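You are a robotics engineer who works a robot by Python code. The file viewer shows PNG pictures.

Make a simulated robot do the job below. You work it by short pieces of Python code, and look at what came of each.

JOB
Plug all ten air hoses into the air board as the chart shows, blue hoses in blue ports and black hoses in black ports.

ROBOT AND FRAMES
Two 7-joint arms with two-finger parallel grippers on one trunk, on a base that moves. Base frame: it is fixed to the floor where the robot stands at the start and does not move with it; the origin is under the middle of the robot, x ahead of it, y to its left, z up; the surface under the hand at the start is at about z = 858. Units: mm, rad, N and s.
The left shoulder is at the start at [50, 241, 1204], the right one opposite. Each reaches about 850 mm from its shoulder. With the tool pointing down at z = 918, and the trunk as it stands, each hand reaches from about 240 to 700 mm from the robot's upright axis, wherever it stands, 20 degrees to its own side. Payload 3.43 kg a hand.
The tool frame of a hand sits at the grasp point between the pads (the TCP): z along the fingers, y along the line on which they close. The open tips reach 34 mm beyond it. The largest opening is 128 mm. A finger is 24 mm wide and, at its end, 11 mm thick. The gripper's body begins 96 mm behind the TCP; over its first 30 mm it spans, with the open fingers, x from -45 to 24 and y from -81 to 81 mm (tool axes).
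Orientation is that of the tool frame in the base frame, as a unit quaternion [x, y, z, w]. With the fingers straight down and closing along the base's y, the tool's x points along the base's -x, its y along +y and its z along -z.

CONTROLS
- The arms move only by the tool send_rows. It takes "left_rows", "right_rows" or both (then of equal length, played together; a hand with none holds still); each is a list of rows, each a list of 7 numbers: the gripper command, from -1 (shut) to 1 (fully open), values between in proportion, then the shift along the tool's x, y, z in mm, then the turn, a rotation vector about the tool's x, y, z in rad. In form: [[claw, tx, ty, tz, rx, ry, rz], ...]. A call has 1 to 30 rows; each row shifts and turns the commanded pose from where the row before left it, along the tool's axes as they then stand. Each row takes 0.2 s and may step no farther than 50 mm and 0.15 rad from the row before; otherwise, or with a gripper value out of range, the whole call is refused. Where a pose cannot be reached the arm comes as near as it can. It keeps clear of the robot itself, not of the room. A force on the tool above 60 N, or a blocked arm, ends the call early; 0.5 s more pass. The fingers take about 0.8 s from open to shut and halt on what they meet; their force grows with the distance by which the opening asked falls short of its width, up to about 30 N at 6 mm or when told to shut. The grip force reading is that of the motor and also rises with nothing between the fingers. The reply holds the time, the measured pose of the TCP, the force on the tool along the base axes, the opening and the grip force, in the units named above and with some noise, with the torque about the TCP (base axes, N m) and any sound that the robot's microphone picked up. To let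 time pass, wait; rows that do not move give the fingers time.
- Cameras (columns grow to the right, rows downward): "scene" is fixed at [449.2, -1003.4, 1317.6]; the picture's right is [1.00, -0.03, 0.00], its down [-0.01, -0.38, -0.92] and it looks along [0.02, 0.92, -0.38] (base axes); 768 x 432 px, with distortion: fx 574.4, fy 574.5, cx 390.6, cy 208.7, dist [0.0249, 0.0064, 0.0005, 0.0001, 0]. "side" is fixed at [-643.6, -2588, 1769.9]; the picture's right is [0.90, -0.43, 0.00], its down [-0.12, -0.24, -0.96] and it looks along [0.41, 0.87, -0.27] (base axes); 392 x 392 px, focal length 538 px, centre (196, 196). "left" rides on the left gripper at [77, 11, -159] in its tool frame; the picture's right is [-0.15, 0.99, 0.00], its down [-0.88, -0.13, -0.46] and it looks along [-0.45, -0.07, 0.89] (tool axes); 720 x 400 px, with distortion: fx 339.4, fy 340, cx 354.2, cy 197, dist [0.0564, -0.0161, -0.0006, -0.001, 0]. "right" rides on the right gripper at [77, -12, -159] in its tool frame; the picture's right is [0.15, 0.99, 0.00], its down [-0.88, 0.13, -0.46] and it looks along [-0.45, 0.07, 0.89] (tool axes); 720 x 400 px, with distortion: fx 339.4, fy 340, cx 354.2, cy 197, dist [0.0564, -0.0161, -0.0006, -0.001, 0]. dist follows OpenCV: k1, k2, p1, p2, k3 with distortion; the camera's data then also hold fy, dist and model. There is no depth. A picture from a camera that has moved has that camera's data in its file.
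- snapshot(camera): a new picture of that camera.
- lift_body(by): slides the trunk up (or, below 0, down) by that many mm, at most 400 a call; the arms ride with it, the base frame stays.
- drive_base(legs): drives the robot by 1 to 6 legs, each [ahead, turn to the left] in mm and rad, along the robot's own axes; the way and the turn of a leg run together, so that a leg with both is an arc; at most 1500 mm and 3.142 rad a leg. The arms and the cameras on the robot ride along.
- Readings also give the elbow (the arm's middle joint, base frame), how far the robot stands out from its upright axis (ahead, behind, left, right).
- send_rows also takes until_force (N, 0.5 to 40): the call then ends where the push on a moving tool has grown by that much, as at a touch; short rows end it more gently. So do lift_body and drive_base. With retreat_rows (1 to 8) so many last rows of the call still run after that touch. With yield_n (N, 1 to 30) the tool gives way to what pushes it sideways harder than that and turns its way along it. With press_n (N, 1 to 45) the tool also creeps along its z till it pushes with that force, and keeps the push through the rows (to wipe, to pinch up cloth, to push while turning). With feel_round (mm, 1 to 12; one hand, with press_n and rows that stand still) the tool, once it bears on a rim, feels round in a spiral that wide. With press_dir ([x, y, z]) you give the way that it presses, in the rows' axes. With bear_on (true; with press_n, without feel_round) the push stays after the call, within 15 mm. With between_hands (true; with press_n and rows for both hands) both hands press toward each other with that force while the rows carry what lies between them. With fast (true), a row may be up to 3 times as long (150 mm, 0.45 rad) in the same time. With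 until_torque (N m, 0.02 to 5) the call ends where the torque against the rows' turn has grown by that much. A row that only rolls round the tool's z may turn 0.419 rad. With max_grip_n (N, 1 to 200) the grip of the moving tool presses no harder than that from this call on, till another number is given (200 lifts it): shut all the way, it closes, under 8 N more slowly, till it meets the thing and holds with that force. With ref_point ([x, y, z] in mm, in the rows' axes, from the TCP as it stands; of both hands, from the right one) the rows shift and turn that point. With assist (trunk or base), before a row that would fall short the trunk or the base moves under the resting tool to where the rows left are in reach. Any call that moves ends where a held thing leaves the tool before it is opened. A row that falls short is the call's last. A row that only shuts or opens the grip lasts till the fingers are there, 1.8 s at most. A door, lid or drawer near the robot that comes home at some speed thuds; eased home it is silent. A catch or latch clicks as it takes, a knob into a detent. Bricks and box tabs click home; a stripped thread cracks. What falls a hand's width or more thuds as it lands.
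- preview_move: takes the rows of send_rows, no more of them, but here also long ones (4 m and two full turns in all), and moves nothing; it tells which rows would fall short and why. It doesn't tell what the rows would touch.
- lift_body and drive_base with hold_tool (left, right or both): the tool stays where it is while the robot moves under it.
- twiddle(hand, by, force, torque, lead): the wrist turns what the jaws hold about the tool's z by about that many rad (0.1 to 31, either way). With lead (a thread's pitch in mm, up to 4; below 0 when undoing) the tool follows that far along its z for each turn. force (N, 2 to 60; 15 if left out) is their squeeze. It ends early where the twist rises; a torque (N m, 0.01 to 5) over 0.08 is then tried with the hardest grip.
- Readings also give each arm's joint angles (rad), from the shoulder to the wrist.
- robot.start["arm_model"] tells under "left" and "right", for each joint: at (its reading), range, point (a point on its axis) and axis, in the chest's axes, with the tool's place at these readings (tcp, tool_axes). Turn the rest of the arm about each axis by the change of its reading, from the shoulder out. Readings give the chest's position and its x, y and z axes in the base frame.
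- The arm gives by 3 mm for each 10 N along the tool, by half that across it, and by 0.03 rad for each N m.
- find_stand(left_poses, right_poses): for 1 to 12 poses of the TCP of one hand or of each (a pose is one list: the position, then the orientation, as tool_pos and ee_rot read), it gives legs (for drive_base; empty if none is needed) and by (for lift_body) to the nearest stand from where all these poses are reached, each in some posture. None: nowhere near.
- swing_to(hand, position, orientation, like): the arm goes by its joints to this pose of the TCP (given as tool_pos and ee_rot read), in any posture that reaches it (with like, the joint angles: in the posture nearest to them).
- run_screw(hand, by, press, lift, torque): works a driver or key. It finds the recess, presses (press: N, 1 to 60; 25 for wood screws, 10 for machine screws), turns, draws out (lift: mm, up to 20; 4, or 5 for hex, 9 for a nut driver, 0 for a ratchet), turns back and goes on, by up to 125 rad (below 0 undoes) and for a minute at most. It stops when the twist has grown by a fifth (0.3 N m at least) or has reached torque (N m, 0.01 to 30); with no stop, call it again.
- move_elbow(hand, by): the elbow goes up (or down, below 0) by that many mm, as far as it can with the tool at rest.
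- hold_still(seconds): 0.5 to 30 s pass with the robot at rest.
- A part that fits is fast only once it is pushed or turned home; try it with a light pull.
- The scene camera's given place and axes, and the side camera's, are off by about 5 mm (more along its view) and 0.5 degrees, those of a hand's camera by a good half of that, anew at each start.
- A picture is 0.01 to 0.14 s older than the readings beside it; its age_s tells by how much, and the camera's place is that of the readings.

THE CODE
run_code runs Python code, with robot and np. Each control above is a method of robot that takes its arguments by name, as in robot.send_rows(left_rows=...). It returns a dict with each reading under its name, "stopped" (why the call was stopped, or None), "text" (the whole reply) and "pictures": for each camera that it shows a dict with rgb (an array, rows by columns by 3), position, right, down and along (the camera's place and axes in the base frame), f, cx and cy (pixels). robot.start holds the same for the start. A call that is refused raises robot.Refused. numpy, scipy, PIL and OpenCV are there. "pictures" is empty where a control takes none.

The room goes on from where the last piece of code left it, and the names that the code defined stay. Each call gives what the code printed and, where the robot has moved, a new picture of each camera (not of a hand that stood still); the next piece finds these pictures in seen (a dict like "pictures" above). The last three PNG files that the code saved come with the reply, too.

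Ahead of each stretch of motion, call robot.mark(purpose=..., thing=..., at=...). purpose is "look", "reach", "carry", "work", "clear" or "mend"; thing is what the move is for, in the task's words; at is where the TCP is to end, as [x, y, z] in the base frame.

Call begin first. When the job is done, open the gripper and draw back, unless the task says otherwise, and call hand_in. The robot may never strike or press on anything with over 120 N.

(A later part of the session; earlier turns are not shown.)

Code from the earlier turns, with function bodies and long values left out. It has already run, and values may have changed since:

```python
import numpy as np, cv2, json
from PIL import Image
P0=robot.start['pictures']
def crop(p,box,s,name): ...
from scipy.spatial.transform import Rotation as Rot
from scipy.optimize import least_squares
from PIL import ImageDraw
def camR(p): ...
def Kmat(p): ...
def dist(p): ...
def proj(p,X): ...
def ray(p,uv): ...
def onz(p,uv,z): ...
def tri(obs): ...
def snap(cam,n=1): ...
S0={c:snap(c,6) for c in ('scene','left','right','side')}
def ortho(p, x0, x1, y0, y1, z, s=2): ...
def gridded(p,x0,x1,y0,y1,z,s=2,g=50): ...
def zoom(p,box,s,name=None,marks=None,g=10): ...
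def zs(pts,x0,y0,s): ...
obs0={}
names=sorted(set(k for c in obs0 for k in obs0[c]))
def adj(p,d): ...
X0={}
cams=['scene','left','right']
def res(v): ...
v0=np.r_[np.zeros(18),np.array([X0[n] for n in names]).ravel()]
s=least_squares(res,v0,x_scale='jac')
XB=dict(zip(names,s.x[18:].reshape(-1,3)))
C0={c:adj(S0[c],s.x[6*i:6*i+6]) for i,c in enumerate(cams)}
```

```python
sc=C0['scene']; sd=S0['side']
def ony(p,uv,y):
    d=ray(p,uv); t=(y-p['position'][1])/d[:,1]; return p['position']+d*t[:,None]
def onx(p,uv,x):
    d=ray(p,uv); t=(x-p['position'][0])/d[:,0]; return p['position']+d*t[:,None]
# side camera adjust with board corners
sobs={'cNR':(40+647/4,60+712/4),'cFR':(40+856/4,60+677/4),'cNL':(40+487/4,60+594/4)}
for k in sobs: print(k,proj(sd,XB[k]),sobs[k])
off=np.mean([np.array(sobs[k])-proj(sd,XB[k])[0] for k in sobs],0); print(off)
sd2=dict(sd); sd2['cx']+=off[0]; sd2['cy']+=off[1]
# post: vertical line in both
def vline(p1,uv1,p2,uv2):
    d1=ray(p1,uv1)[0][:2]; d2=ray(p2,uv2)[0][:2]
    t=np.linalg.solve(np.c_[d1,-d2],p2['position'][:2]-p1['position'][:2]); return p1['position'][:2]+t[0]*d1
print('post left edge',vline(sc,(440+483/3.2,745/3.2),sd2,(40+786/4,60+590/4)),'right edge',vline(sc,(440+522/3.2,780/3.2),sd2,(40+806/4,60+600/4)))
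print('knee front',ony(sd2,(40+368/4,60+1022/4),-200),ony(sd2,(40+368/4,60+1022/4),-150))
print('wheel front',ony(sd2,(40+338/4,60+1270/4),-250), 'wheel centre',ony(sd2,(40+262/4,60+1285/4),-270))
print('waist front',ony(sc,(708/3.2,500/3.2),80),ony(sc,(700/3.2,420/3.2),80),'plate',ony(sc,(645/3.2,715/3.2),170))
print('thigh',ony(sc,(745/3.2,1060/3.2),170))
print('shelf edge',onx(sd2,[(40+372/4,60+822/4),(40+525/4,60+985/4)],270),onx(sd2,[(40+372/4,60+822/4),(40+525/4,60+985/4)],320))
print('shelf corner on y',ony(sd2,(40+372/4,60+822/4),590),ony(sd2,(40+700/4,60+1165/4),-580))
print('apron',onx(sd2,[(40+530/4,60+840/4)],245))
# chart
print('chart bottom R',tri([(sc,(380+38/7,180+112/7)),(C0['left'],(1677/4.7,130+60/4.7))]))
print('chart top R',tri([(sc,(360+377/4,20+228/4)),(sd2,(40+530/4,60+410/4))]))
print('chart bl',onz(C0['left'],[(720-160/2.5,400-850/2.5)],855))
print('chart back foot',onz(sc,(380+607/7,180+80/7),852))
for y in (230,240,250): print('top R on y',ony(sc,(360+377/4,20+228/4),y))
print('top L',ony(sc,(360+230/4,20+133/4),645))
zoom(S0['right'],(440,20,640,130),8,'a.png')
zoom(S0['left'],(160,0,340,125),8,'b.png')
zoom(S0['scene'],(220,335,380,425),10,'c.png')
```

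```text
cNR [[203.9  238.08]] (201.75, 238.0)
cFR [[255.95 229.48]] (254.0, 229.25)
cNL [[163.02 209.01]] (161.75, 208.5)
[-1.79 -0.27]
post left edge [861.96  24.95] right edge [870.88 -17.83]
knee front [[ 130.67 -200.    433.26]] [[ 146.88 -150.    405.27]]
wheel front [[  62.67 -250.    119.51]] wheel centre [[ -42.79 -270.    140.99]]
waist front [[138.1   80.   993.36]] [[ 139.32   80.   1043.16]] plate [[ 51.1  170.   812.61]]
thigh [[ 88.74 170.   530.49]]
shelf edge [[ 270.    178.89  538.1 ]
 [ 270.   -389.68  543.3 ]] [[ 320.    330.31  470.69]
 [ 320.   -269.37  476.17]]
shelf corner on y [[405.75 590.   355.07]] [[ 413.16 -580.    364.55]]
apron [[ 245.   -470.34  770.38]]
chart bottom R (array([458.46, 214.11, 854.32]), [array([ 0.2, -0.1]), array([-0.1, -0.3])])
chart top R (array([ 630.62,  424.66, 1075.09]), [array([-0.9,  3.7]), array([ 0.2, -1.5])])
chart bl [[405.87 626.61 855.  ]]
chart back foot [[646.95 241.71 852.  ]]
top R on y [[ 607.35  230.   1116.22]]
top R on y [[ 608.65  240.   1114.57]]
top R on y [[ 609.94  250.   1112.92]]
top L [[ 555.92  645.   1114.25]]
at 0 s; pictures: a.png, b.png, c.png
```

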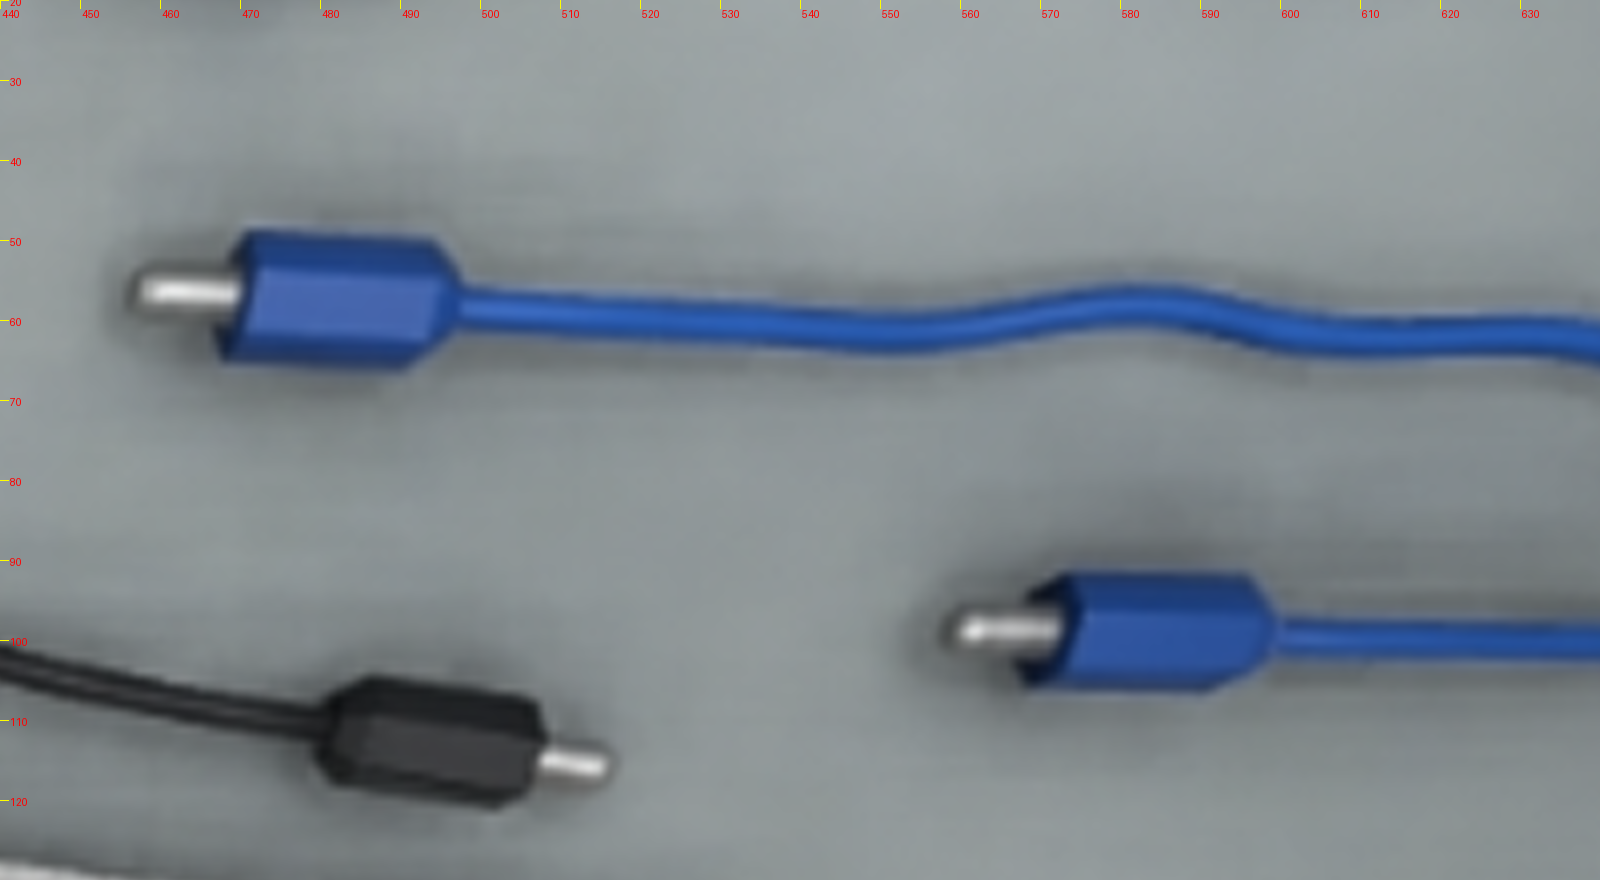

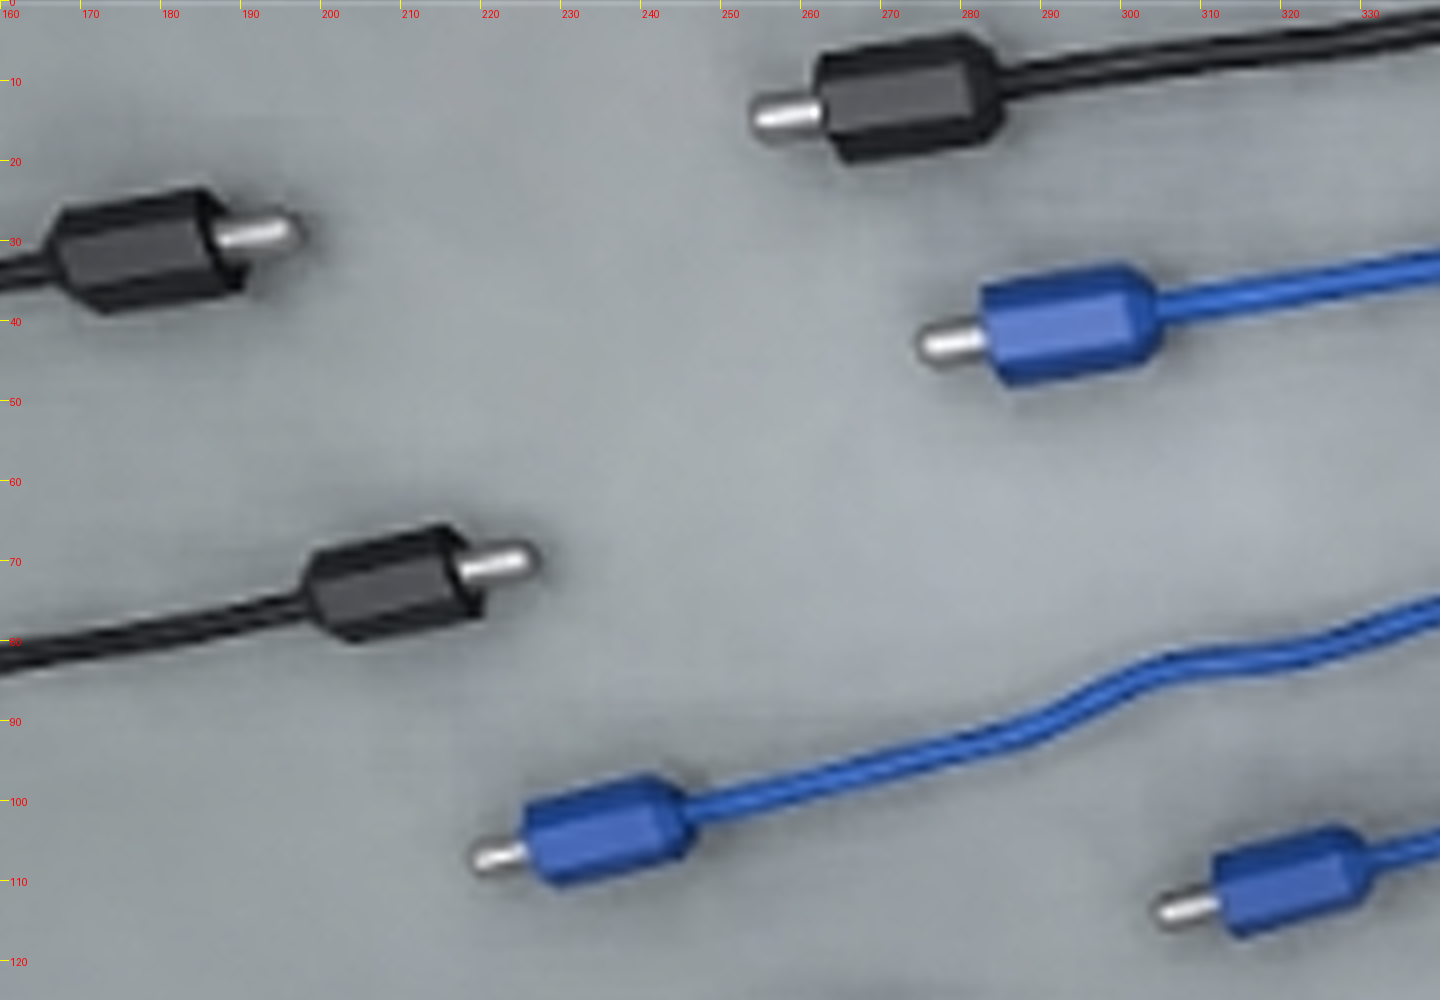

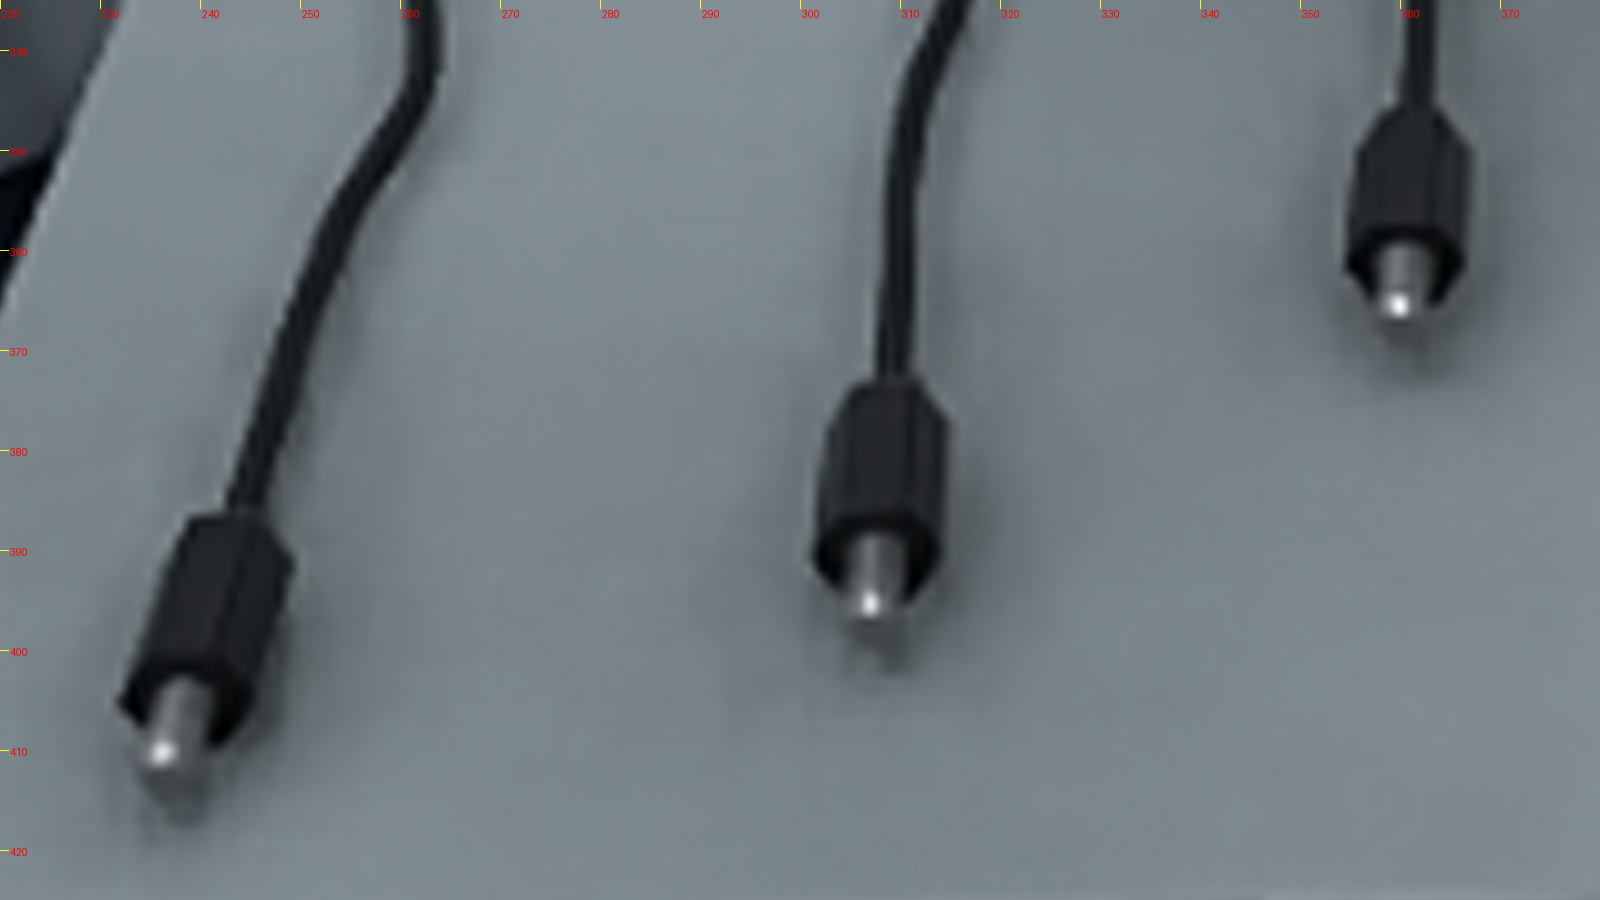

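```python
AM=robot.start['arm_model']
def skew(a): return np.array([[0,-a[2],a[1]],[a[2],0,-a[0]],[-a[1],a[0],0]])
class Arm:
    def __init__(s,h):
        m=AM[h]; s.h=h; s.q0=np.array(m['at']); s.rng=np.array(m['range']); s.P=np.array(m['point'],float)
        s.A=np.array(m['axis'],float); s.A/=np.linalg.norm(s.A,axis=1)[:,None]
        s.tcp=np.array(m['tcp'],float); R=np.array(m['tool_axes'],float).T; u,_,vt=np.linalg.svd(R); s.R=u@vt
        s.K=[skew(a) for a in s.A]; s.K2=[k@k for k in s.K]
    def fk(s,q,chest=(0.6,1,1203.3)):
        R=np.eye(3);t=np.array(chest,float);Ps=[];As=[]
        for i in range(7):
            Ps.append(R@s.P[i]+t);As.append(R@s.A[i]); d=q[i]-s.q0[i]
            Ri=np.eye(3)+np.sin(d)*s.K[i]+(1-np.cos(d))*s.K2[i]
            t=t+R@(s.P[i]-Ri@s.P[i]); R=R@Ri
        return R@s.tcp+t,R@s.R,np.array(Ps),np.array(As)
    def ik(s,p,R,q,chest=(0.6,1,1203.3),it=60,marg=0.05,pull=0.0):
        q=np.array(q,float); lo=s.rng[:,0]+marg; hi=s.rng[:,1]-marg; mid=(lo+hi)/2; half=(hi-lo)/2
        for k in range(it):
            x,Rx,Ps,As=s.fk(q,chest)
            e=np.r_[(p-x)/300,Rot.from_matrix(R@Rx.T).as_rotvec()]
            err=np.linalg.norm(e)
            if err<1e-4 and (pull==0 or k>15): break
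            J=np.r_[np.cross(As,x-Ps).T/300,As.T]
            w=np.ones(7)
            for _ in range(3):
                Jw=J*w; Ji=Jw.T@np.linalg.inv(Jw@Jw.T+1e-4*np.eye(6)); dq=w*(Ji@e)
                if pull and k<it-8:
                    g=-((q-mid)/half)**5*pull*w; dq+=w*(g-Ji@(Jw@g))
                bad=((q>=hi-1e-9)&(dq>0))|((q<=lo+1e-9)&(dq<0))
                if not bad.any(): break
                w[bad]=0
            n=np.abs(dq).max()
            if n>0.4: dq*=0.4/n
            q=np.clip(q+dq,lo,hi)
        return q,err
    def margin(s,q): return np.minimum(q-s.rng[:,0],s.rng[:,1]-q).min()
ARM={h:Arm(h) for h in ('left','right')}
for h in ARM: 
    x,R,Ps,As=ARM[h].fk(robot.start[h+'_joint angles']); print(x,Ps[3],Rot.from_matrix(R).as_quat())
Z=np.array([0,0,1.]); D=np.radians
def hv(az): return np.array([np.cos(D(az)),np.sin(D(az)),0])
def Rpick(az,a,roll=0):
    # az: direction of the stem; a: lean of the hand back over the hose (deg)
    d=hv(az); n=Rot.from_rotvec(d*D(roll)).apply(Z)
    z=np.sin(D(a))*d-np.cos(D(a))*n; x=np.cos(D(a))*d+np.sin(D(a))*n
    return np.c_[x,np.cross(z,x),z]
def Rins(az,a):
    # az: side to which the hand leans
    d=-Z; n=hv(az); z=np.sin(D(a))*d-np.cos(D(a))*n; x=np.cos(D(a))*d+np.sin(D(a))*n
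    return np.c_[x,np.cross(z,x),z]
rng_=np.random.default_rng(0)
def sols(h,p,R,chest=(0.6,1,1203.3),n=12):
    A=ARM[h];out=[]
    for i in range(n):
        q=A.q0 if i==0 else np.r_[A.q0[:4]+rng_.normal(0,.4,4),rng_.uniform(A.rng[4:,0],A.rng[4:,1])]
        q,e=A.ik(np.array(p,float),R,np.clip(q,A.rng[:,0]+.06,A.rng[:,1]-.06),chest,pull=0.3)
        if e<2e-3: out.append(q)
    return out
def track(h,poses,q,chest=(0.6,1,1203.3)):
    A=ARM[h];out=[]
    for p,R in poses:
        q,e=A.ik(np.array(p,float),R,q,chest,pull=0.05,it=30); out.append((q,e))
    return out
def interp(p0,R0,p1,R1,mm=40,rad=0.13):
    rv=Rot.from_matrix(R0.T@R1).as_rotvec(); n=int(max(1,np.ceil(np.linalg.norm(np.array(p1)-p0)/mm),np.ceil(np.linalg.norm(rv)/rad)))
    return [(np.array(p0)+(np.array(p1)-p0)*i/n,R0@Rot.from_rotvec(rv*i/n).as_matrix()) for i in range(1,n+1)]
def test(h,p,R,chest=(0.6,1,1203.3),q=None,lab=''):
    A=ARM[h]; q=A.q0 if q is None else q
    x,Rx,_,_=A.fk(q,chest); tr=track(h,interp(x,Rx,p,R),q,chest); q,e=tr[-1]
    Ps=A.fk(q,chest)[2]
    print(lab,h,np.round(p),'err %.3f worst %.3f'%(e,max(t[1] for t in tr)),'q',q,'marg %.2f'%A.margin(q),'elbow',Ps[3].round(),'wrist',Ps[5].round()); return q
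a=50
def tcp_for(c,R): return np.array(c,float)-R[:,2]*22
for lab,h,c,az in [('K1-','right',(419,-375,859),-90),('K2-','right',(357,-437,859),-90),('K3-','right',(281,-460,859),-90),
                ('K1+','left',(426,78,859),90),('K2+','left',(330,26,859),90),('K3+','left',(277,6,859),90),
                ('B1+','left',(350,622,859),90),('K4+','left',(277,585,859),90),('B1-','left',(401,170,859),-90),('K4-','left',(272,135,859),-90),('B1-','right',(401,170,859),-90),('B2-','right',(375,50,859),-90)]:
    R=Rpick(az,a); test(h,tcp_for(c,R),R,lab=lab)
for h,n,az in [('right','V1k',225),('right','V1k',250),('right','V5k',250),('right','V5k',225),('right','DOk',270),('right','CLb',225),('left','DOk',180),('left','DOk',135),('left','LIk',180),('left','CLb',180),('left','V1k',135),('left','V5k',135)]:
    R=Rins(az,a); test(h,tcp_for(XB[n]+[0,0,15],R),R,lab=n+' '+str(az))
```

```text
[ 376.45  230.64 1197.73] [ 225.62  467.53 1326.06] [-0.  1. -0. -0.]
[ 434.07  -76.11 1085.63] [ 340.29 -348.07 1233.89] [ 0.  1.  0. -0.]
K1- right [ 419. -358.  873.] err 0.253 worst 0.575 q [ 1.75  0.38 -2.52  1.98 -1.86  1.62 -2.95] marg 0.05 elbow [ 341. -343. 1240.] wrist [ 351. -152. 1009.]
K2- right [ 357. -420.  873.] err 0.220 worst 0.296 q [ 1.7   0.61 -2.52  2.14 -2.02  1.73 -2.95] marg 0.05 elbow [ 311. -408. 1221.] wrist [ 310. -199. 1005.]
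K3- right [ 281. -443.  873.] err 0.152 worst 0.152 q [ 1.63  0.8  -2.52  2.3  -2.15  1.84 -2.95] marg 0.05 elbow [ 275. -455. 1201.] wrist [ 258. -225. 1008.]
K1+ left [426.  61. 873.] err 0.000 worst 0.000 q [ 1.47 -0.3  -2.12  1.03  1.55 -1.93 -0.24] marg 0.08 elbow [ 339.  133. 1163.] wrist [ 426. -120. 1025.]
K2+ left [330.   9. 873.] err 0.057 worst 0.057 q [ 1.45 -0.35 -2.04  1.28  1.65 -1.96  0.08] marg 0.05 elbow [ 333.  119. 1161.] wrist [ 330. -153. 1032.]
K3+ left [277. -11. 873.] err 0.112 worst 0.112 q [ 1.42 -0.35 -1.99  1.42  1.69 -1.96  0.25] marg 0.05 elbow [ 331.  118. 1153.] wrist [ 283. -156. 1038.]
B1+ left [350. 605. 873.] err 0.000 worst 0.000 q [ 1.31  1.39 -1.88  1.88  0.62 -1.6  -0.83] marg 0.41 elbow [ 121.  544. 1178.] wrist [ 350.  424. 1025.]
K4+ left [277. 568. 873.] err 0.000 worst 0.000 q [ 1.22  1.52 -1.89  2.16  0.55 -1.7  -0.67] marg 0.31 elbow [  82.  551. 1185.] wrist [ 277.  387. 1025.]
B1- left [401. 187. 873.] err 0.000 worst 0.000 q [ 0.94  1.18 -1.37  1.79  2.17 -0.88  1.73] marg 0.69 elbow [ 163.  521. 1126.] wrist [ 401.  368. 1025.]
K4- left [272. 152. 873.] err 0.000 worst 0.000 q [ 0.91  1.4  -1.59  2.25  1.96 -0.57  1.88] marg 0.26 elbow [ 106.  545. 1159.] wrist [ 272.  333. 1025.]
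B1- right [401. 187. 873.] err 0.596 worst 0.596 q [ 1.36 -0.35 -1.75  1.24 -1.77  1.96 -2.95] marg 0.05 elbow [ 328. -115. 1139.] wrist [ 332.  181. 1089.]
B2- right [375.  67. 873.] err 0.299 worst 0.299 q [ 1.43 -0.35 -1.93  1.28 -1.6   1.96 -2.95] marg 0.05 elbow [ 331. -116. 1157.] wrist [ 327.  168. 1058.]
V1k 225 right [683.  18. 934.] err 0.336 worst 0.336 q [ 1.65  0.28 -2.03  1.06 -1.46  0.54 -2.95] marg 0.05 elbow [ 354. -308. 1217.] wrist [ 581. -135. 1124.]
V1k 250 right [688.  15. 934.] err 1.371 worst 1.371 q [ 2.01  0.86 -2.12  1.5  -1.8   0.57 -2.95] marg 0.05 elbow [ 249. -465. 1286.] wrist [ 515. -332. 1241.]
V5k 250 right [ 688. -216.  934.] err 0.474 worst 0.784 q [ 1.87  0.62 -2.52  1.54 -1.81  0.01 -2.95] marg 0.05 elbow [ 303. -411. 1265.] wrist [ 495. -285. 1071.]
V5k 225 right [ 683. -213.  934.] err 0.661 worst 0.661 q [ 1.87  1.   -2.12  1.48 -1.78  0.54 -2.95] marg 0.05 elbow [ 227. -492. 1247.] wrist [ 502. -397. 1171.]
DOk 270 right [ 554. -328.  935.] err 0.275 worst 0.647 q [ 1.33  0.52 -2.52  0.08 -2.81 -1.73 -2.1 ] marg 0.05 elbow [ 314. -383. 1121.] wrist [ 568. -529. 1053.]
CLb 225 right [543. 128. 935.] err 0.000 worst 0.000 q [ 1.54  0.13 -1.81  1.5  -2.11  0.79 -2.27] marg 0.53 elbow [ 360. -260. 1189.] wrist [ 436.   21. 1115.]
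DOk 180 left [ 539. -314.  935.] err 1.298 worst 1.298 q [ 1.34 -0.35 -1.63  0.75  0.78 -1.77  1.86] marg 0.05 elbow [ 327.  117. 1138.] wrist [ 475. -141. 1093.]
DOk 135 left [ 544. -304.  935.] err 0.385 worst 0.385 q [ 1.51 -0.35 -1.86  0.78  1.23 -0.81  0.8 ] marg 0.05 elbow [ 334.  118. 1179.] wrist [ 480. -137. 1113.]
LIk 180 left [ 540. -209.  935.] err 0.407 worst 0.407 q [ 1.17 -0.35 -1.36  0.95  0.39 -1.62  1.44] marg 0.05 elbow [ 314.  117. 1096.] wrist [ 427. -161. 1101.]
CLb 180 left [539. 138. 935.] err 0.000 worst 0.000 q [ 1.48  0.67 -1.76  2.    0.69 -1.28  1.53] marg 0.51 elbow [ 304.  420. 1177.] wrist [ 387.  138. 1115.]
V1k 135 left [683.  38. 934.] err 0.000 worst 0.000 q [ 1.33  0.36 -1.43  1.1   1.39 -0.82 -0.07] marg 0.76 elbow [ 340.  332. 1136.] wrist [ 575.  145. 1115.]
V5k 135 left [ 683. -193.  934.] err 0.121 worst 0.121 q [ 1.37 -0.35 -1.5   0.33  1.39 -0.76 -0.03] marg 0.05 elbow [ 329.  117. 1147.] wrist [ 571.  -57. 1104.]
at 0 s; pictures: none, as the robot has not moved
```

```python
def show(h,p,R,chest=(0.6,1,1203.3),lab='',n=16):
    A=ARM[h]; ss=sols(h,p,R,chest,n); best={}
    for q in ss:
        k=(np.sign(q[5]),np.sign(q[4]))
        if k not in best or A.margin(q)>A.margin(best[k]): best[k]=q
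    print(lab,h,np.round(p), 'none' if not best else '')
    for k,q in sorted(best.items()): print('      ',q,'marg %.2f'%A.margin(q),'elbow',A.fk(q,chest)[2][3].round())
a=45
for lab,h,c,az in [('K1-','right',(419,-375,859),-90),('K2-','right',(357,-437,859),-90),('K3-','right',(281,-460,859),-90),('K1+','right',(426,78,859),90),('K3+','right',(277,6,859),90),('mid','right',(400,-200,859),-90),('mid','right',(400,-50,859),-90)]:
    R=Rpick(az,a); show(h,tcp_for(c,R),R,lab=lab)
for h,n,az in [('right','V1k',225),('right','V1k',200),('right','V5k',200),('right','V5k',225),('right','DOk',270),('right','DOk',225),('right','DOk',180),('right','SWk',180),('right','CLb',225),('right','CLb',180)]:
    R=Rins(az,a); show(h,tcp_for(XB[n]+[0,0,15],R),R,lab=n+' '+str(az))
```

```text
K1- right [ 419. -359.  875.] 
       [ 0.26 -0.22  0.03  1.82 -1.08 -1.85 -1.99] marg 0.15 elbow [ 147. -172.  916.]
       [ 1.59  0.68 -2.14  1.82  1.16 -1.77 -0.34] marg 0.24 elbow [ 303. -422. 1198.]
       [ 1.53  0.71 -2.05  1.82 -2.04  1.82  2.77] marg 0.18 elbow [ 297. -428. 1183.]
       [ 0.26 -0.28  0.08  1.82  2.01  1.8   1.12] marg 0.12 elbow [ 146. -155.  920.]
K2- right [ 357. -421.  875.] 
       [ 0.09 -0.16  0.15  2.07 -0.99 -1.8  -2.14] marg 0.21 elbow [  99. -193.  900.]
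       [ 1.51  0.99 -2.07  2.07  0.95 -1.84 -0.38] marg 0.17 elbow [ 234. -490. 1182.]
       [ 1.41  1.02 -1.96  2.07 -2.23  1.88  2.73] marg 0.13 elbow [ 226. -494. 1168.]
K3- right [ 281. -444.  875.] 
       [-0.14 -0.11  0.2   2.31 -0.87 -1.8  -2.16] marg 0.21 elbow [  27. -210.  895.]
       [ 1.33  1.23 -1.98  2.31  0.78 -1.91 -0.36] marg 0.09 elbow [ 167. -526. 1167.]
       [ 1.21  1.24 -1.85  2.31 -2.39  1.94  2.75] marg 0.07 elbow [ 159. -527. 1157.]
       [-0.11 -0.21  0.26  2.31  2.21  1.71  0.91] marg 0.19 elbow [  35. -179.  899.]
K1+ right [426.  62. 875.] 
       [ 0.75  0.41 -1.03  1.71  1.28 -1.1   2.52] marg 0.48 elbow [ 256. -349.  997.]
       [ 1.03  0.51 -1.4   1.71 -1.66  0.83 -0.56] marg 0.80 elbow [ 293. -373. 1062.]
K3+ right [277. -10. 875.] 
       [ 0.09  0.53 -0.6   2.3   1.01 -1.37  2.51] marg 0.21 elbow [  91. -386.  932.]
       [ 0.47  0.81 -1.05  2.3  -2.04  1.   -0.41] marg 0.21 elbow [ 162. -452. 1005.]
mid right [ 400. -184.  875.] 
       [ 1.64  0.12 -2.19  1.64  1.54 -1.74 -0.07] marg 0.26 elbow [ 360. -261. 1213.]
mid right [400. -34. 875.] 
       [ 1.49 -0.3  -2.06  1.14  1.59 -1.9  -0.14] marg 0.11 elbow [ 340. -133. 1170.]
V1k 225 right [682.  17. 933.] 
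       [ 1.31  0.27 -1.45  1.1   1.29 -0.71  0.05] marg 0.68 elbow [ 345. -305. 1127.]
       [ 0.94  0.07 -0.66  1.1  -2.38  1.08  2.9 ] marg 0.10 elbow [ 311. -249. 1033.]
V1k 200 right [678.  23. 933.] 
       [ 1.33  0.19 -1.52  1.21  0.75 -0.92  0.91] marg 0.59 elbow [ 350. -280. 1129.]
       [ 1.51  0.17 -1.82  1.21 -2.24  0.78 -2.07] marg 0.57 elbow [ 358. -275. 1179.]
V5k 200 right [ 678. -208.  933.] 
       [ 1.08  0.72 -1.15  1.45  0.93 -0.86  0.4 ] marg 1.06 elbow [ 271. -432. 1096.]
       [ 1.59  0.73 -1.93  1.45 -2.03  0.53 -2.43] marg 0.57 elbow [ 293. -434. 1200.]
V5k 225 right [ 682. -214.  933.] 
       [ 1.2   0.73 -1.26  1.17  1.67 -0.81 -0.54] marg 1.13 elbow [ 281. -432. 1121.]
       [ 1.51  0.73 -1.82  1.17 -1.03  0.58  2.49] marg 0.52 elbow [ 293. -433. 1183.]
DOk 270 right [ 554. -329.  933.] 
       [ 1.17  0.84 -1.12  0.84  2.06 -1.56 -1.66] marg 0.44 elbow [ 256. -460. 1126.]
       [ 1.41  0.87 -1.67  0.84 -0.7   1.43  1.38] marg 0.57 elbow [ 262. -465. 1168.]
DOk 225 right [ 543. -325.  933.] 
       [-0.87  2.38  0.01  1.68 -2.37 -0.44 -2.14] marg 0.19 elbow [ 235. -454. 1333.]
       [ 0.56  1.17 -0.62  1.68  1.65 -0.9  -0.6 ] marg 0.84 elbow [ 134. -522. 1102.]
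       [ 1.46  1.3  -1.77  1.68 -1.12  0.59  2.42] marg 0.58 elbow [ 152. -534. 1189.]
       [-0.88  2.26  0.14  1.68  0.42  0.37  1.27] marg 0.27 elbow [ 216. -478. 1314.]
DOk 180 right [ 538. -314.  933.] 
       [ 0.21  0.47 -0.03  2.08  0.37 -1.44  0.25] marg 0.44 elbow [ 128. -379.  936.]
       [ 1.18  1.23 -1.48  2.08 -2.54  0.96 -1.98] marg 0.32 elbow [ 165. -525. 1158.]
SWk 180 right [ 538. -106.  933.] 
       [ 0.39  0.1  -0.54  2.01 -0.12 -1.61  0.53] marg 0.40 elbow [ 183. -260.  923.]
       [ 1.08  0.59 -1.37  2.01  0.4  -1.49  1.35] marg 0.51 elbow [ 289. -395. 1079.]
       [ 1.62  0.54 -1.97  2.01 -2.53  1.26 -1.37] marg 0.33 elbow [ 326. -384. 1208.]
CLb 225 right [542. 127. 933.] 
       [ 1.3   0.2  -1.57  1.56  0.78 -0.9   0.79] marg 0.60 elbow [ 347. -281. 1121.]
       [ 1.5   0.17 -1.81  1.56 -2.29  0.75 -2.16] marg 0.57 elbow [ 358. -274. 1176.]
CLb 180 right [538. 138. 933.] 
       [ 1.27 -0.2  -1.58  1.32  0.48 -1.52  1.55] marg 0.21 elbow [ 337. -160. 1113.]
       [ 1.55 -0.24 -1.9   1.32 -2.32  1.34 -1.35] marg 0.16 elbow [ 347. -147. 1192.]
at 0 s; pictures: none, as the robot has not moved
```

```python
def pose(r,h): return np.array(r[h+'_tool_pos'],float),Rot.from_quat(r[h+'_ee_rot']).as_matrix()
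MNT={}
for h in ('left','right'):
    p,R=pose(robot.start,h); c=P0[h]
    MNT[h]=(R.T@(c['position']-p),R.T@camR(c)); print(h,MNT[h][0],'\n',MNT[h][1].T.round(4).tolist())
def toolcam(h,d=np.zeros(6),rgb=None):
    t,R=MNT[h]; q=dict(P0[h]); q['position']=t; q['right'],q['down'],q['along']=R.T
    q=adj(q,d)
    if rgb is not None: q['rgb']=rgb
    return q
DM={'left':s.x[6:12].copy(),'right':s.x[12:18].copy()}; DS=s.x[:6].copy()
tips=np.array([[sx*12,sy*64,34] for sx in (1,-1) for sy in (1,-1)]+[[12,sy*75,34] for sy in (1,-1)],float)
ims=[]
for h,boxes in (('left',[(215,160,285,220),(450,125,520,185)]),('right',[(190,115,260,175),(435,150,505,210)])):
    for b in boxes:
        im=zoom(S0[h],b,10,marks=proj(toolcam(h),tips)); d=ImageDraw.Draw(im)
        for m in proj(toolcam(h,DM[h]),tips):
            u,v=(m[0]-b[0])*10,(m[1]-b[1])*10; d.ellipse([u-4,v-4,u+4,v+4],outline=(0,255,0))
        ims.append(np.array(im))
Image.fromarray(np.vstack([np.hstack(ims[:2]),np.hstack(ims[2:])])).save('a.png')
p,R=pose(robot.start,'right')
zoom(sc,(335,0,415,175),7,'b.png',marks=proj(sc,tips@R.T+p))
# gripper rail corners
tc=toolcam('left')
for uv in [(693,328),(42,386),(672,262),(80,345)]:
    d=ray(tc,uv)[0]; 
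    print(uv,[ (tc['position']+d*(x-tc['position'][0])/d[0]).round(0) for x in (12,24)])
```

```text
left [  75.8    11.28 -157.72] 
 [[-0.146, 0.9893, 0.0001], [-0.8809, -0.1299, -0.4551], [-0.4502, -0.0665, 0.8905]]
right [  76.4  -11.9 -157. ] 
 [[0.1467, 0.9892, 0.0015], [-0.8799, 0.1312, -0.4566], [-0.4519, 0.0657, 0.8896]]
(693, 328) [array([  12.,   69., -108.]), array([  24.,   59., -117.])]
(42, 386) [array([  12.,  -70., -106.]), array([  24.,  -55., -115.])]
(672, 262) [array([ 12.,  80., -89.]), array([  24.,   67., -102.])]
(80, 345) [array([ 12., -69., -95.]), array([  24.,  -54., -107.])]
at 0 s; pictures: a.png, b.png
```

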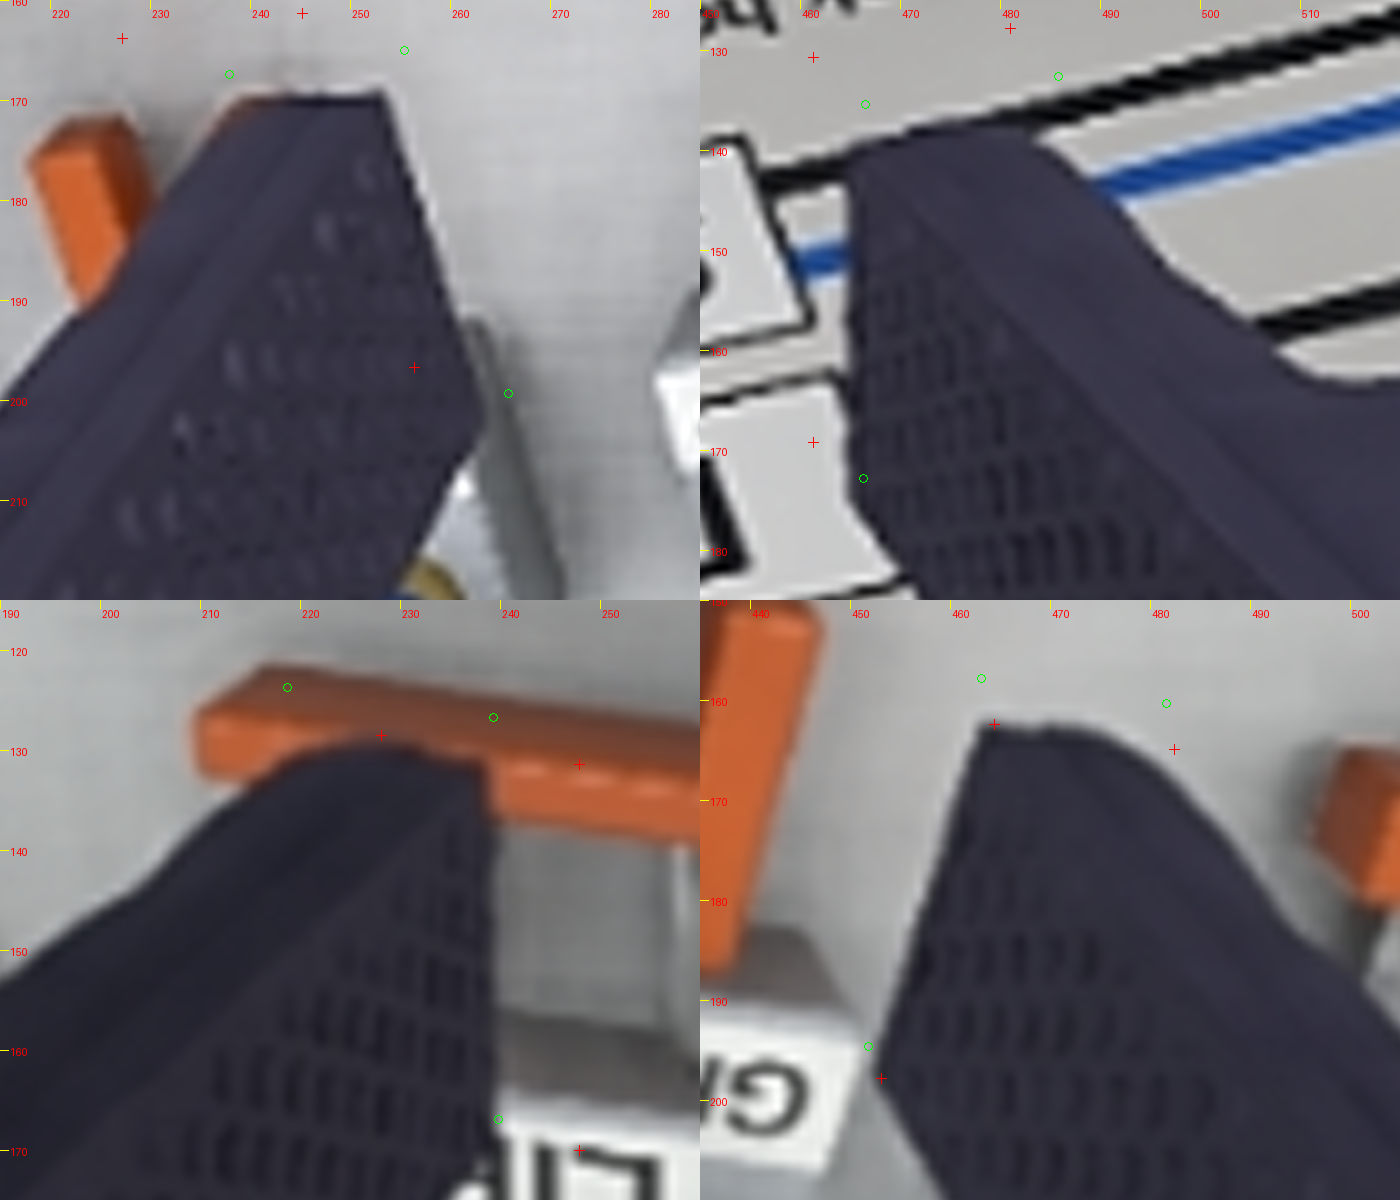

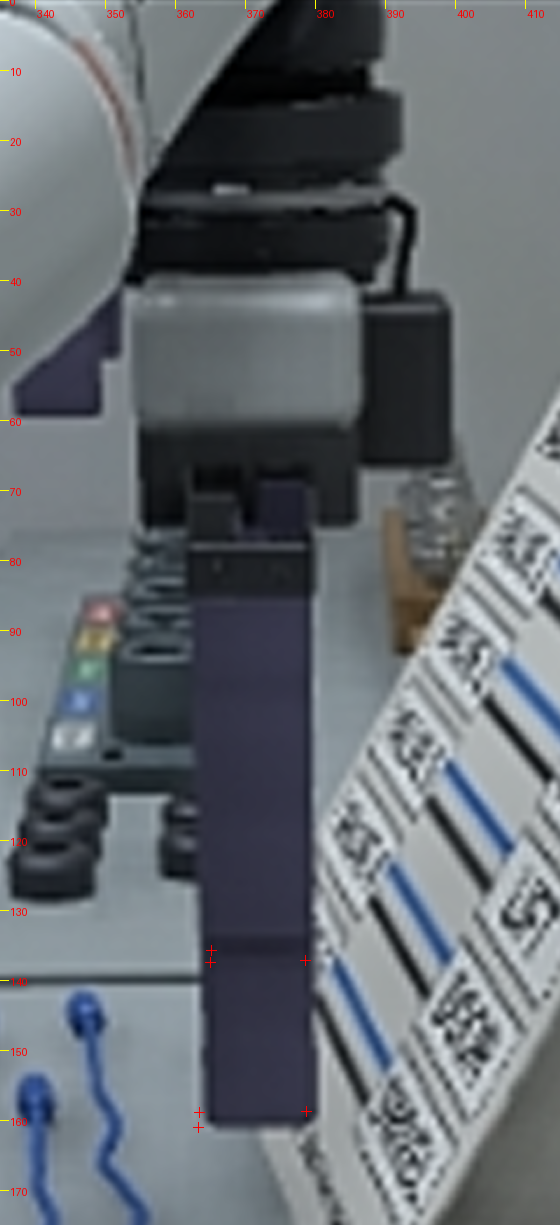

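```python
from scipy.ndimage import gaussian_filter1d
from scipy.spatial.transform import Slerp
ST=dict(robot.start)      # latest readings
LOG=[]
ZT=852.0
def upd(r):
    for k,v in r.items():
        if k!='pictures': ST[k]=v
    LOG.append({k:v for k,v in r.items() if k!='pictures'}); return r
def cur(h): return pose(ST,h)
GW={'left':128.,'right':128.}   # commanded opening
def smooth_path(wps,blend=25,step=42,rstep=0.135,acc=14,vend=None):
    # wps: list of (p,R,width); returns sampled list without the first
    P=np.array([w[0] for w in wps],float); Rs=Rot.from_matrix([w[1] for w in wps]); W=np.array([w[2] for w in wps],float)
    ang=(Rs[:-1].inv()*Rs[1:]).magnitude(); L=np.maximum(np.maximum(np.linalg.norm(np.diff(P,axis=0),axis=1),ang*step/rstep),1e-3)
    T=np.r_[0,np.cumsum(L)]; n=int(max(20,T[-1]*2)); t=np.linspace(0,T[-1],n+1)
    p=np.c_[[np.interp(t,T,P[:,i]) for i in range(3)]].T; w=np.interp(t,T,W)
    q=Slerp(T,Rs)(np.clip(t,0,T[-1])).as_quat()
    for i in range(1,len(q)):
        if q[i]@q[i-1]<0: q[i]*=-1
    if len(wps)>2 and blend>0:
        sg=min(blend/2/(t[1]-t[0]),n/5); m=int(4*sg)+1; m=min(m,n)
        def sm(a):
            b=np.r_[2*a[0]-a[m:0:-1],a,2*a[-1]-a[-2:-m-2:-1]]; return gaussian_filter1d(b,sg,axis=0)[m:-m]
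        p=sm(p); q=sm(q); q/=np.linalg.norm(q,axis=1)[:,None]
    Rr=Rot.from_quat(q)
    dl=np.maximum(np.linalg.norm(np.diff(p,axis=0),axis=1),(Rr[:-1].inv()*Rr[1:]).magnitude()*step/rstep)+1e-9
    S=np.r_[0,np.cumsum(dl)]; sm_=(S[1:]+S[:-1])/2
    v=np.minimum(step,np.minimum(np.sqrt(2*acc*sm_),np.sqrt(2*(vend or acc)*(S[-1]-sm_))))
    tt=np.r_[0,np.cumsum(dl/v)]; N=int(max(1,np.ceil(tt[-1]))); idx=np.interp(np.linspace(0,tt[-1],N+1)[1:],tt,np.arange(n+1))
    out=[]
    for f in idx:
        i=min(int(f),n-1); u=f-i; qq=q[i]*(1-u)+q[i+1]*u
        out.append((p[i]*(1-u)+p[i+1]*u,Rot.from_quat(qq).as_matrix(),w[i]*(1-u)+w[i+1]*u))
    out[-1]=(P[-1],wps[-1][1],W[-1])
    return out
def torows(p,R,seq):
    rows=[]
    for p1,R1,w in seq:
        rows.append([float(np.clip(w/64-1,-1,1))]+[float(x) for x in R.T@(p1-p)]+[float(x) for x in Rot.from_matrix(R.T@R1).as_rotvec()]); p,R=p1,R1
    return rows
def plan(h,wps,**k):
    p,R=cur(h); full=[(p,R,GW[h])]
    for w in wps: full.append((np.array(w[0],float),full[-1][1] if w[1] is None else w[1],w[2] if len(w)>2 else full[-1][2]))
    return smooth_path(full,**k)
def handpts(w):
    pts=[]
    for sy in (1,-1):
        for z in np.linspace(-90,34,10):
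            th=11 if z>10 else 17
            for x in (-12,12):
                for y in (w/2,w/2+th): pts.append((x,sy*y,z))
    hw=max(62,w/2+17)
    for z in (-96,-126,-160):
        for y in np.linspace(-hw,hw,7):
            for x in (-26,24): pts.append((x,y,z))
        for y in (-35,0,35): pts.append((-45,y,z))
    for y in (-35,0,35):
        for x,z in ((95,-160),(60,-145),(100,-190)): pts.append((x,y,z))
    for z in (-200,-236,-270):
        for a_ in range(0,360,45): pts.append((48*np.cos(D(a_)),48*np.sin(D(a_)),z))
    return np.array(pts,float)
def sdbox(P,lo,hi):
    d=np.maximum(np.array(lo)-P,P-np.array(hi)); return np.linalg.norm(np.maximum(d,0),axis=1)+np.minimum(d.max(1),0)
cu=np.array([-0.1265,0.992,0]); cv_=np.array([0.992,0.1265,0]); c0=np.array([458.5,214,852.])
def sdchart(P):
    Q=P-c0; u=Q@cu; v=Q@cv_; z=Q[:,2]
    return np.max([-u,u-420,-v*0.866+z*0.5,z-266,v-192,(v-150)*0.985+(z-266)*0.17],axis=0)
def clear(P):
    return dict(table=sdbox(P,(242,-1700,770),(840,1800,ZT)),board=sdbox(P,(452,-356,840),(750,181,858)),act=sdbox(P,(470,-325,840),(568,152,903)),
      valves=sdbox(P,(628,-228,840),(745,55,905)),chart=sdchart(P),wall=862-P[:,0])
def base_T():
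    c=np.array(ST['chest position'],float); Rc=np.array(ST['chest axes'],float).T; return c,Rc
def check(h,seq,q=None,chest=None,verbose=True):
    A=ARM[h]; q=np.array(ST[h+'_joint angles']) if q is None else q
    c,Rc=base_T() if chest is None else chest
    mins={};worst=0;mg=9
    for i,(p,R,w) in enumerate(seq):
        q,e=A.ik(Rc.T@(p-c),Rc.T@R,q,(0,0,0),pull=0.05,it=30,marg=0.02); worst=max(worst,e); mg=min(mg,A.margin(q))
        Ps=A.fk(q,(0,0,0))[2]@Rc.T+c
        H=handpts(w)@R.T+p; nf=80
        arm=np.r_[np.linspace(Ps[1],Ps[3],8),np.linspace(Ps[3],Ps[5],8)]
        for part,PP,rad in (('fing',H[:nf],0),('body',H[nf:],0),('arm',arm,55)):
            for k,v in clear(PP).items():
                if v.min()-rad<mins.get((part,k),(1e9,))[0]: mins[(part,k)]=(round(v.min()-rad),i)
    if verbose: print(h,len(seq),'rows; ik worst %.3f margin %.2f'%(worst,mg),'q',q,{f'{a}-{b}':v for (a,b),v in mins.items() if v[0]<40})
    return q
def preview(h,seq):
    rows=torows(*cur(h),seq[:30]); r=robot.preview_move(**{h+'_rows':rows}); print(r['text']); return r
def brief(h):
    p,R=cur(h); print(h,'t',ST['time'],'pos',p,'F',ST[h+'_force'],'T',ST[h+'_ft_torque'],'open',ST[h+'_opening'],'grip',ST[h+'_grip_force'],'q',ST[h+'_joint angles'],'stopped',ST['stopped'])
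def run(h,seq,quiet=False,**kw):
    rows=torows(*cur(h),seq)
    for i in range(0,len(rows),30):
        r=upd(robot.send_rows(**{h+'_rows':rows[i:i+30]},**kw)); GW[h]=seq[min(i+29,len(seq)-1)][2]
        known=('time','left_','right_','trunk travel','robot x','stands out','chest ')
        extra=[l for l in r['text'].split('\n') if not l.startswith(known)]
        if extra: print('  >>',extra)
        if r['stopped']: break
    p,R=cur(h)
    if not quiet: brief(h); print('   off target',p-seq[-1][0],np.degrees(Rot.from_matrix(R@seq[-1][1].T).as_rotvec()))
    return r
CA=np.array([-12,0,34.])
def pick_pose(face,az,a=45,up=1.0,sA=-15,roll=0,yaw=0):
    # face: xy of the plug's front face centre
    R=Rpick(az+yaw,a,roll); A_=np.r_[np.array(face[:2],float),ZT+up]+hv(az)*sA
    return A_-R@CA,R
print(onz(C0['left'],[(684,10),(655,19)],859))
pp,Rp=pick_pose((349,634),96)
seq=plan('left',[(pp-Rp[:,2]*40+[0,0,45],Rp,44)])
check('left',seq); r=preview('left',seq); print({k:v for k,v in r.items() if k not in('text','pictures')})
check('left',seq+[(pp,Rp,40)])
```

```text
[[349.88 642.12 859.  ]
 [354.48 609.99 859.  ]]
left 15 rows; ik worst 0.000 margin 0.02 q [ 1.6   1.42 -1.86  1.97  0.86 -1.83 -0.91] {}
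every row is in reach
{'stopped': None, 'every row is in reach': ''}
left 16 rows; ik worst 0.000 margin 0.02 q [ 1.4   1.39 -1.87  1.83  0.78 -1.62 -0.85] {'fing-table': (1, 15), 'fing-chart': (22, 15), 'body-chart': (38, 15)}
at 0 s; pictures: scene, side
```

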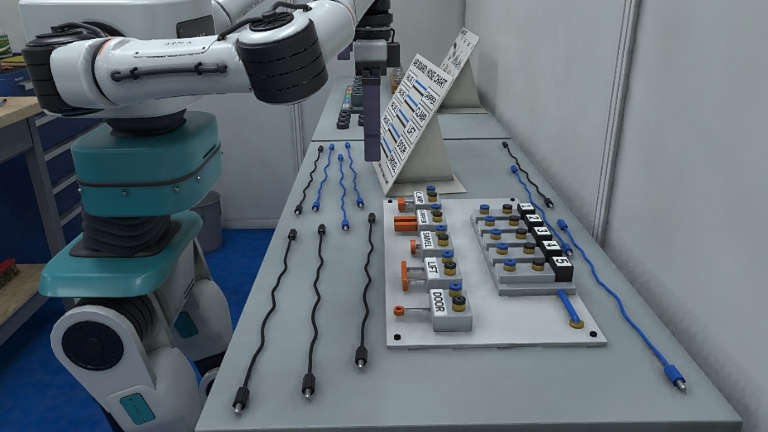

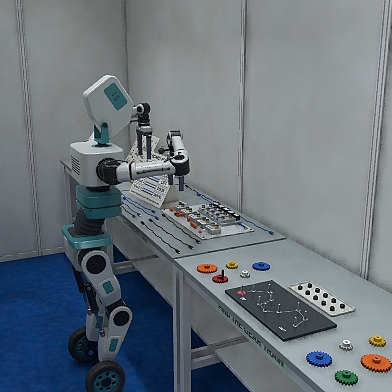

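```python
pp,Rp=pick_pose((350,642),96)
pre=pp-Rp[:,2]*25+[0,0,35]
seq=plan('left',[(pre,Rp,40)]); check('left',seq)
robot.mark(purpose='reach',thing='blue hose, first plug',at=pp.tolist())
r=run('left',seq)
VIEWS=[]
def view(h,n=4,keep=True):
    v=snap(h,n); v['h']=h; v['tool']=cur(h) if h in ARM else None; v['t']=ST['time']; v['open']=ST.get(h+'_opening')
    if keep: VIEWS.append(v)
    return v
v=view('left'); p,R=cur('left'); print(R.T@(v['position']-p),(R.T@camR(v)).T.round(4).tolist())
zoom(v,(160,50,560,300),4,'a.png',g=20)
```

```text
left 15 rows; ik worst 0.000 margin 0.03 q [ 1.51  1.44 -1.83  1.91  0.82 -1.75 -0.93] {}
  >> ["left joints allow a turn about the tool's z of: [2.094, -3.84]"]
left t 4.0 pos [355.5 593.6 937.7] F [-1.2, -0.3, -0.6] T [-0.01, -0.01, 0.01] open 44.1 grip 0.1 q [1.97, 1.4, -2.323, 1.909, 0.888, -1.698, -0.895] stopped None
   off target [ 0.46 -0.43 -0.5 ] [-0.24  0.27  0.08]
[  76.68   12.17 -159.43] [[-0.1448, 0.9895, -0.0004], [-0.8814, -0.1291, -0.4544], [-0.4497, -0.0655, 0.8908]]
at 4 s; pictures: scene, left, side, a.png
```

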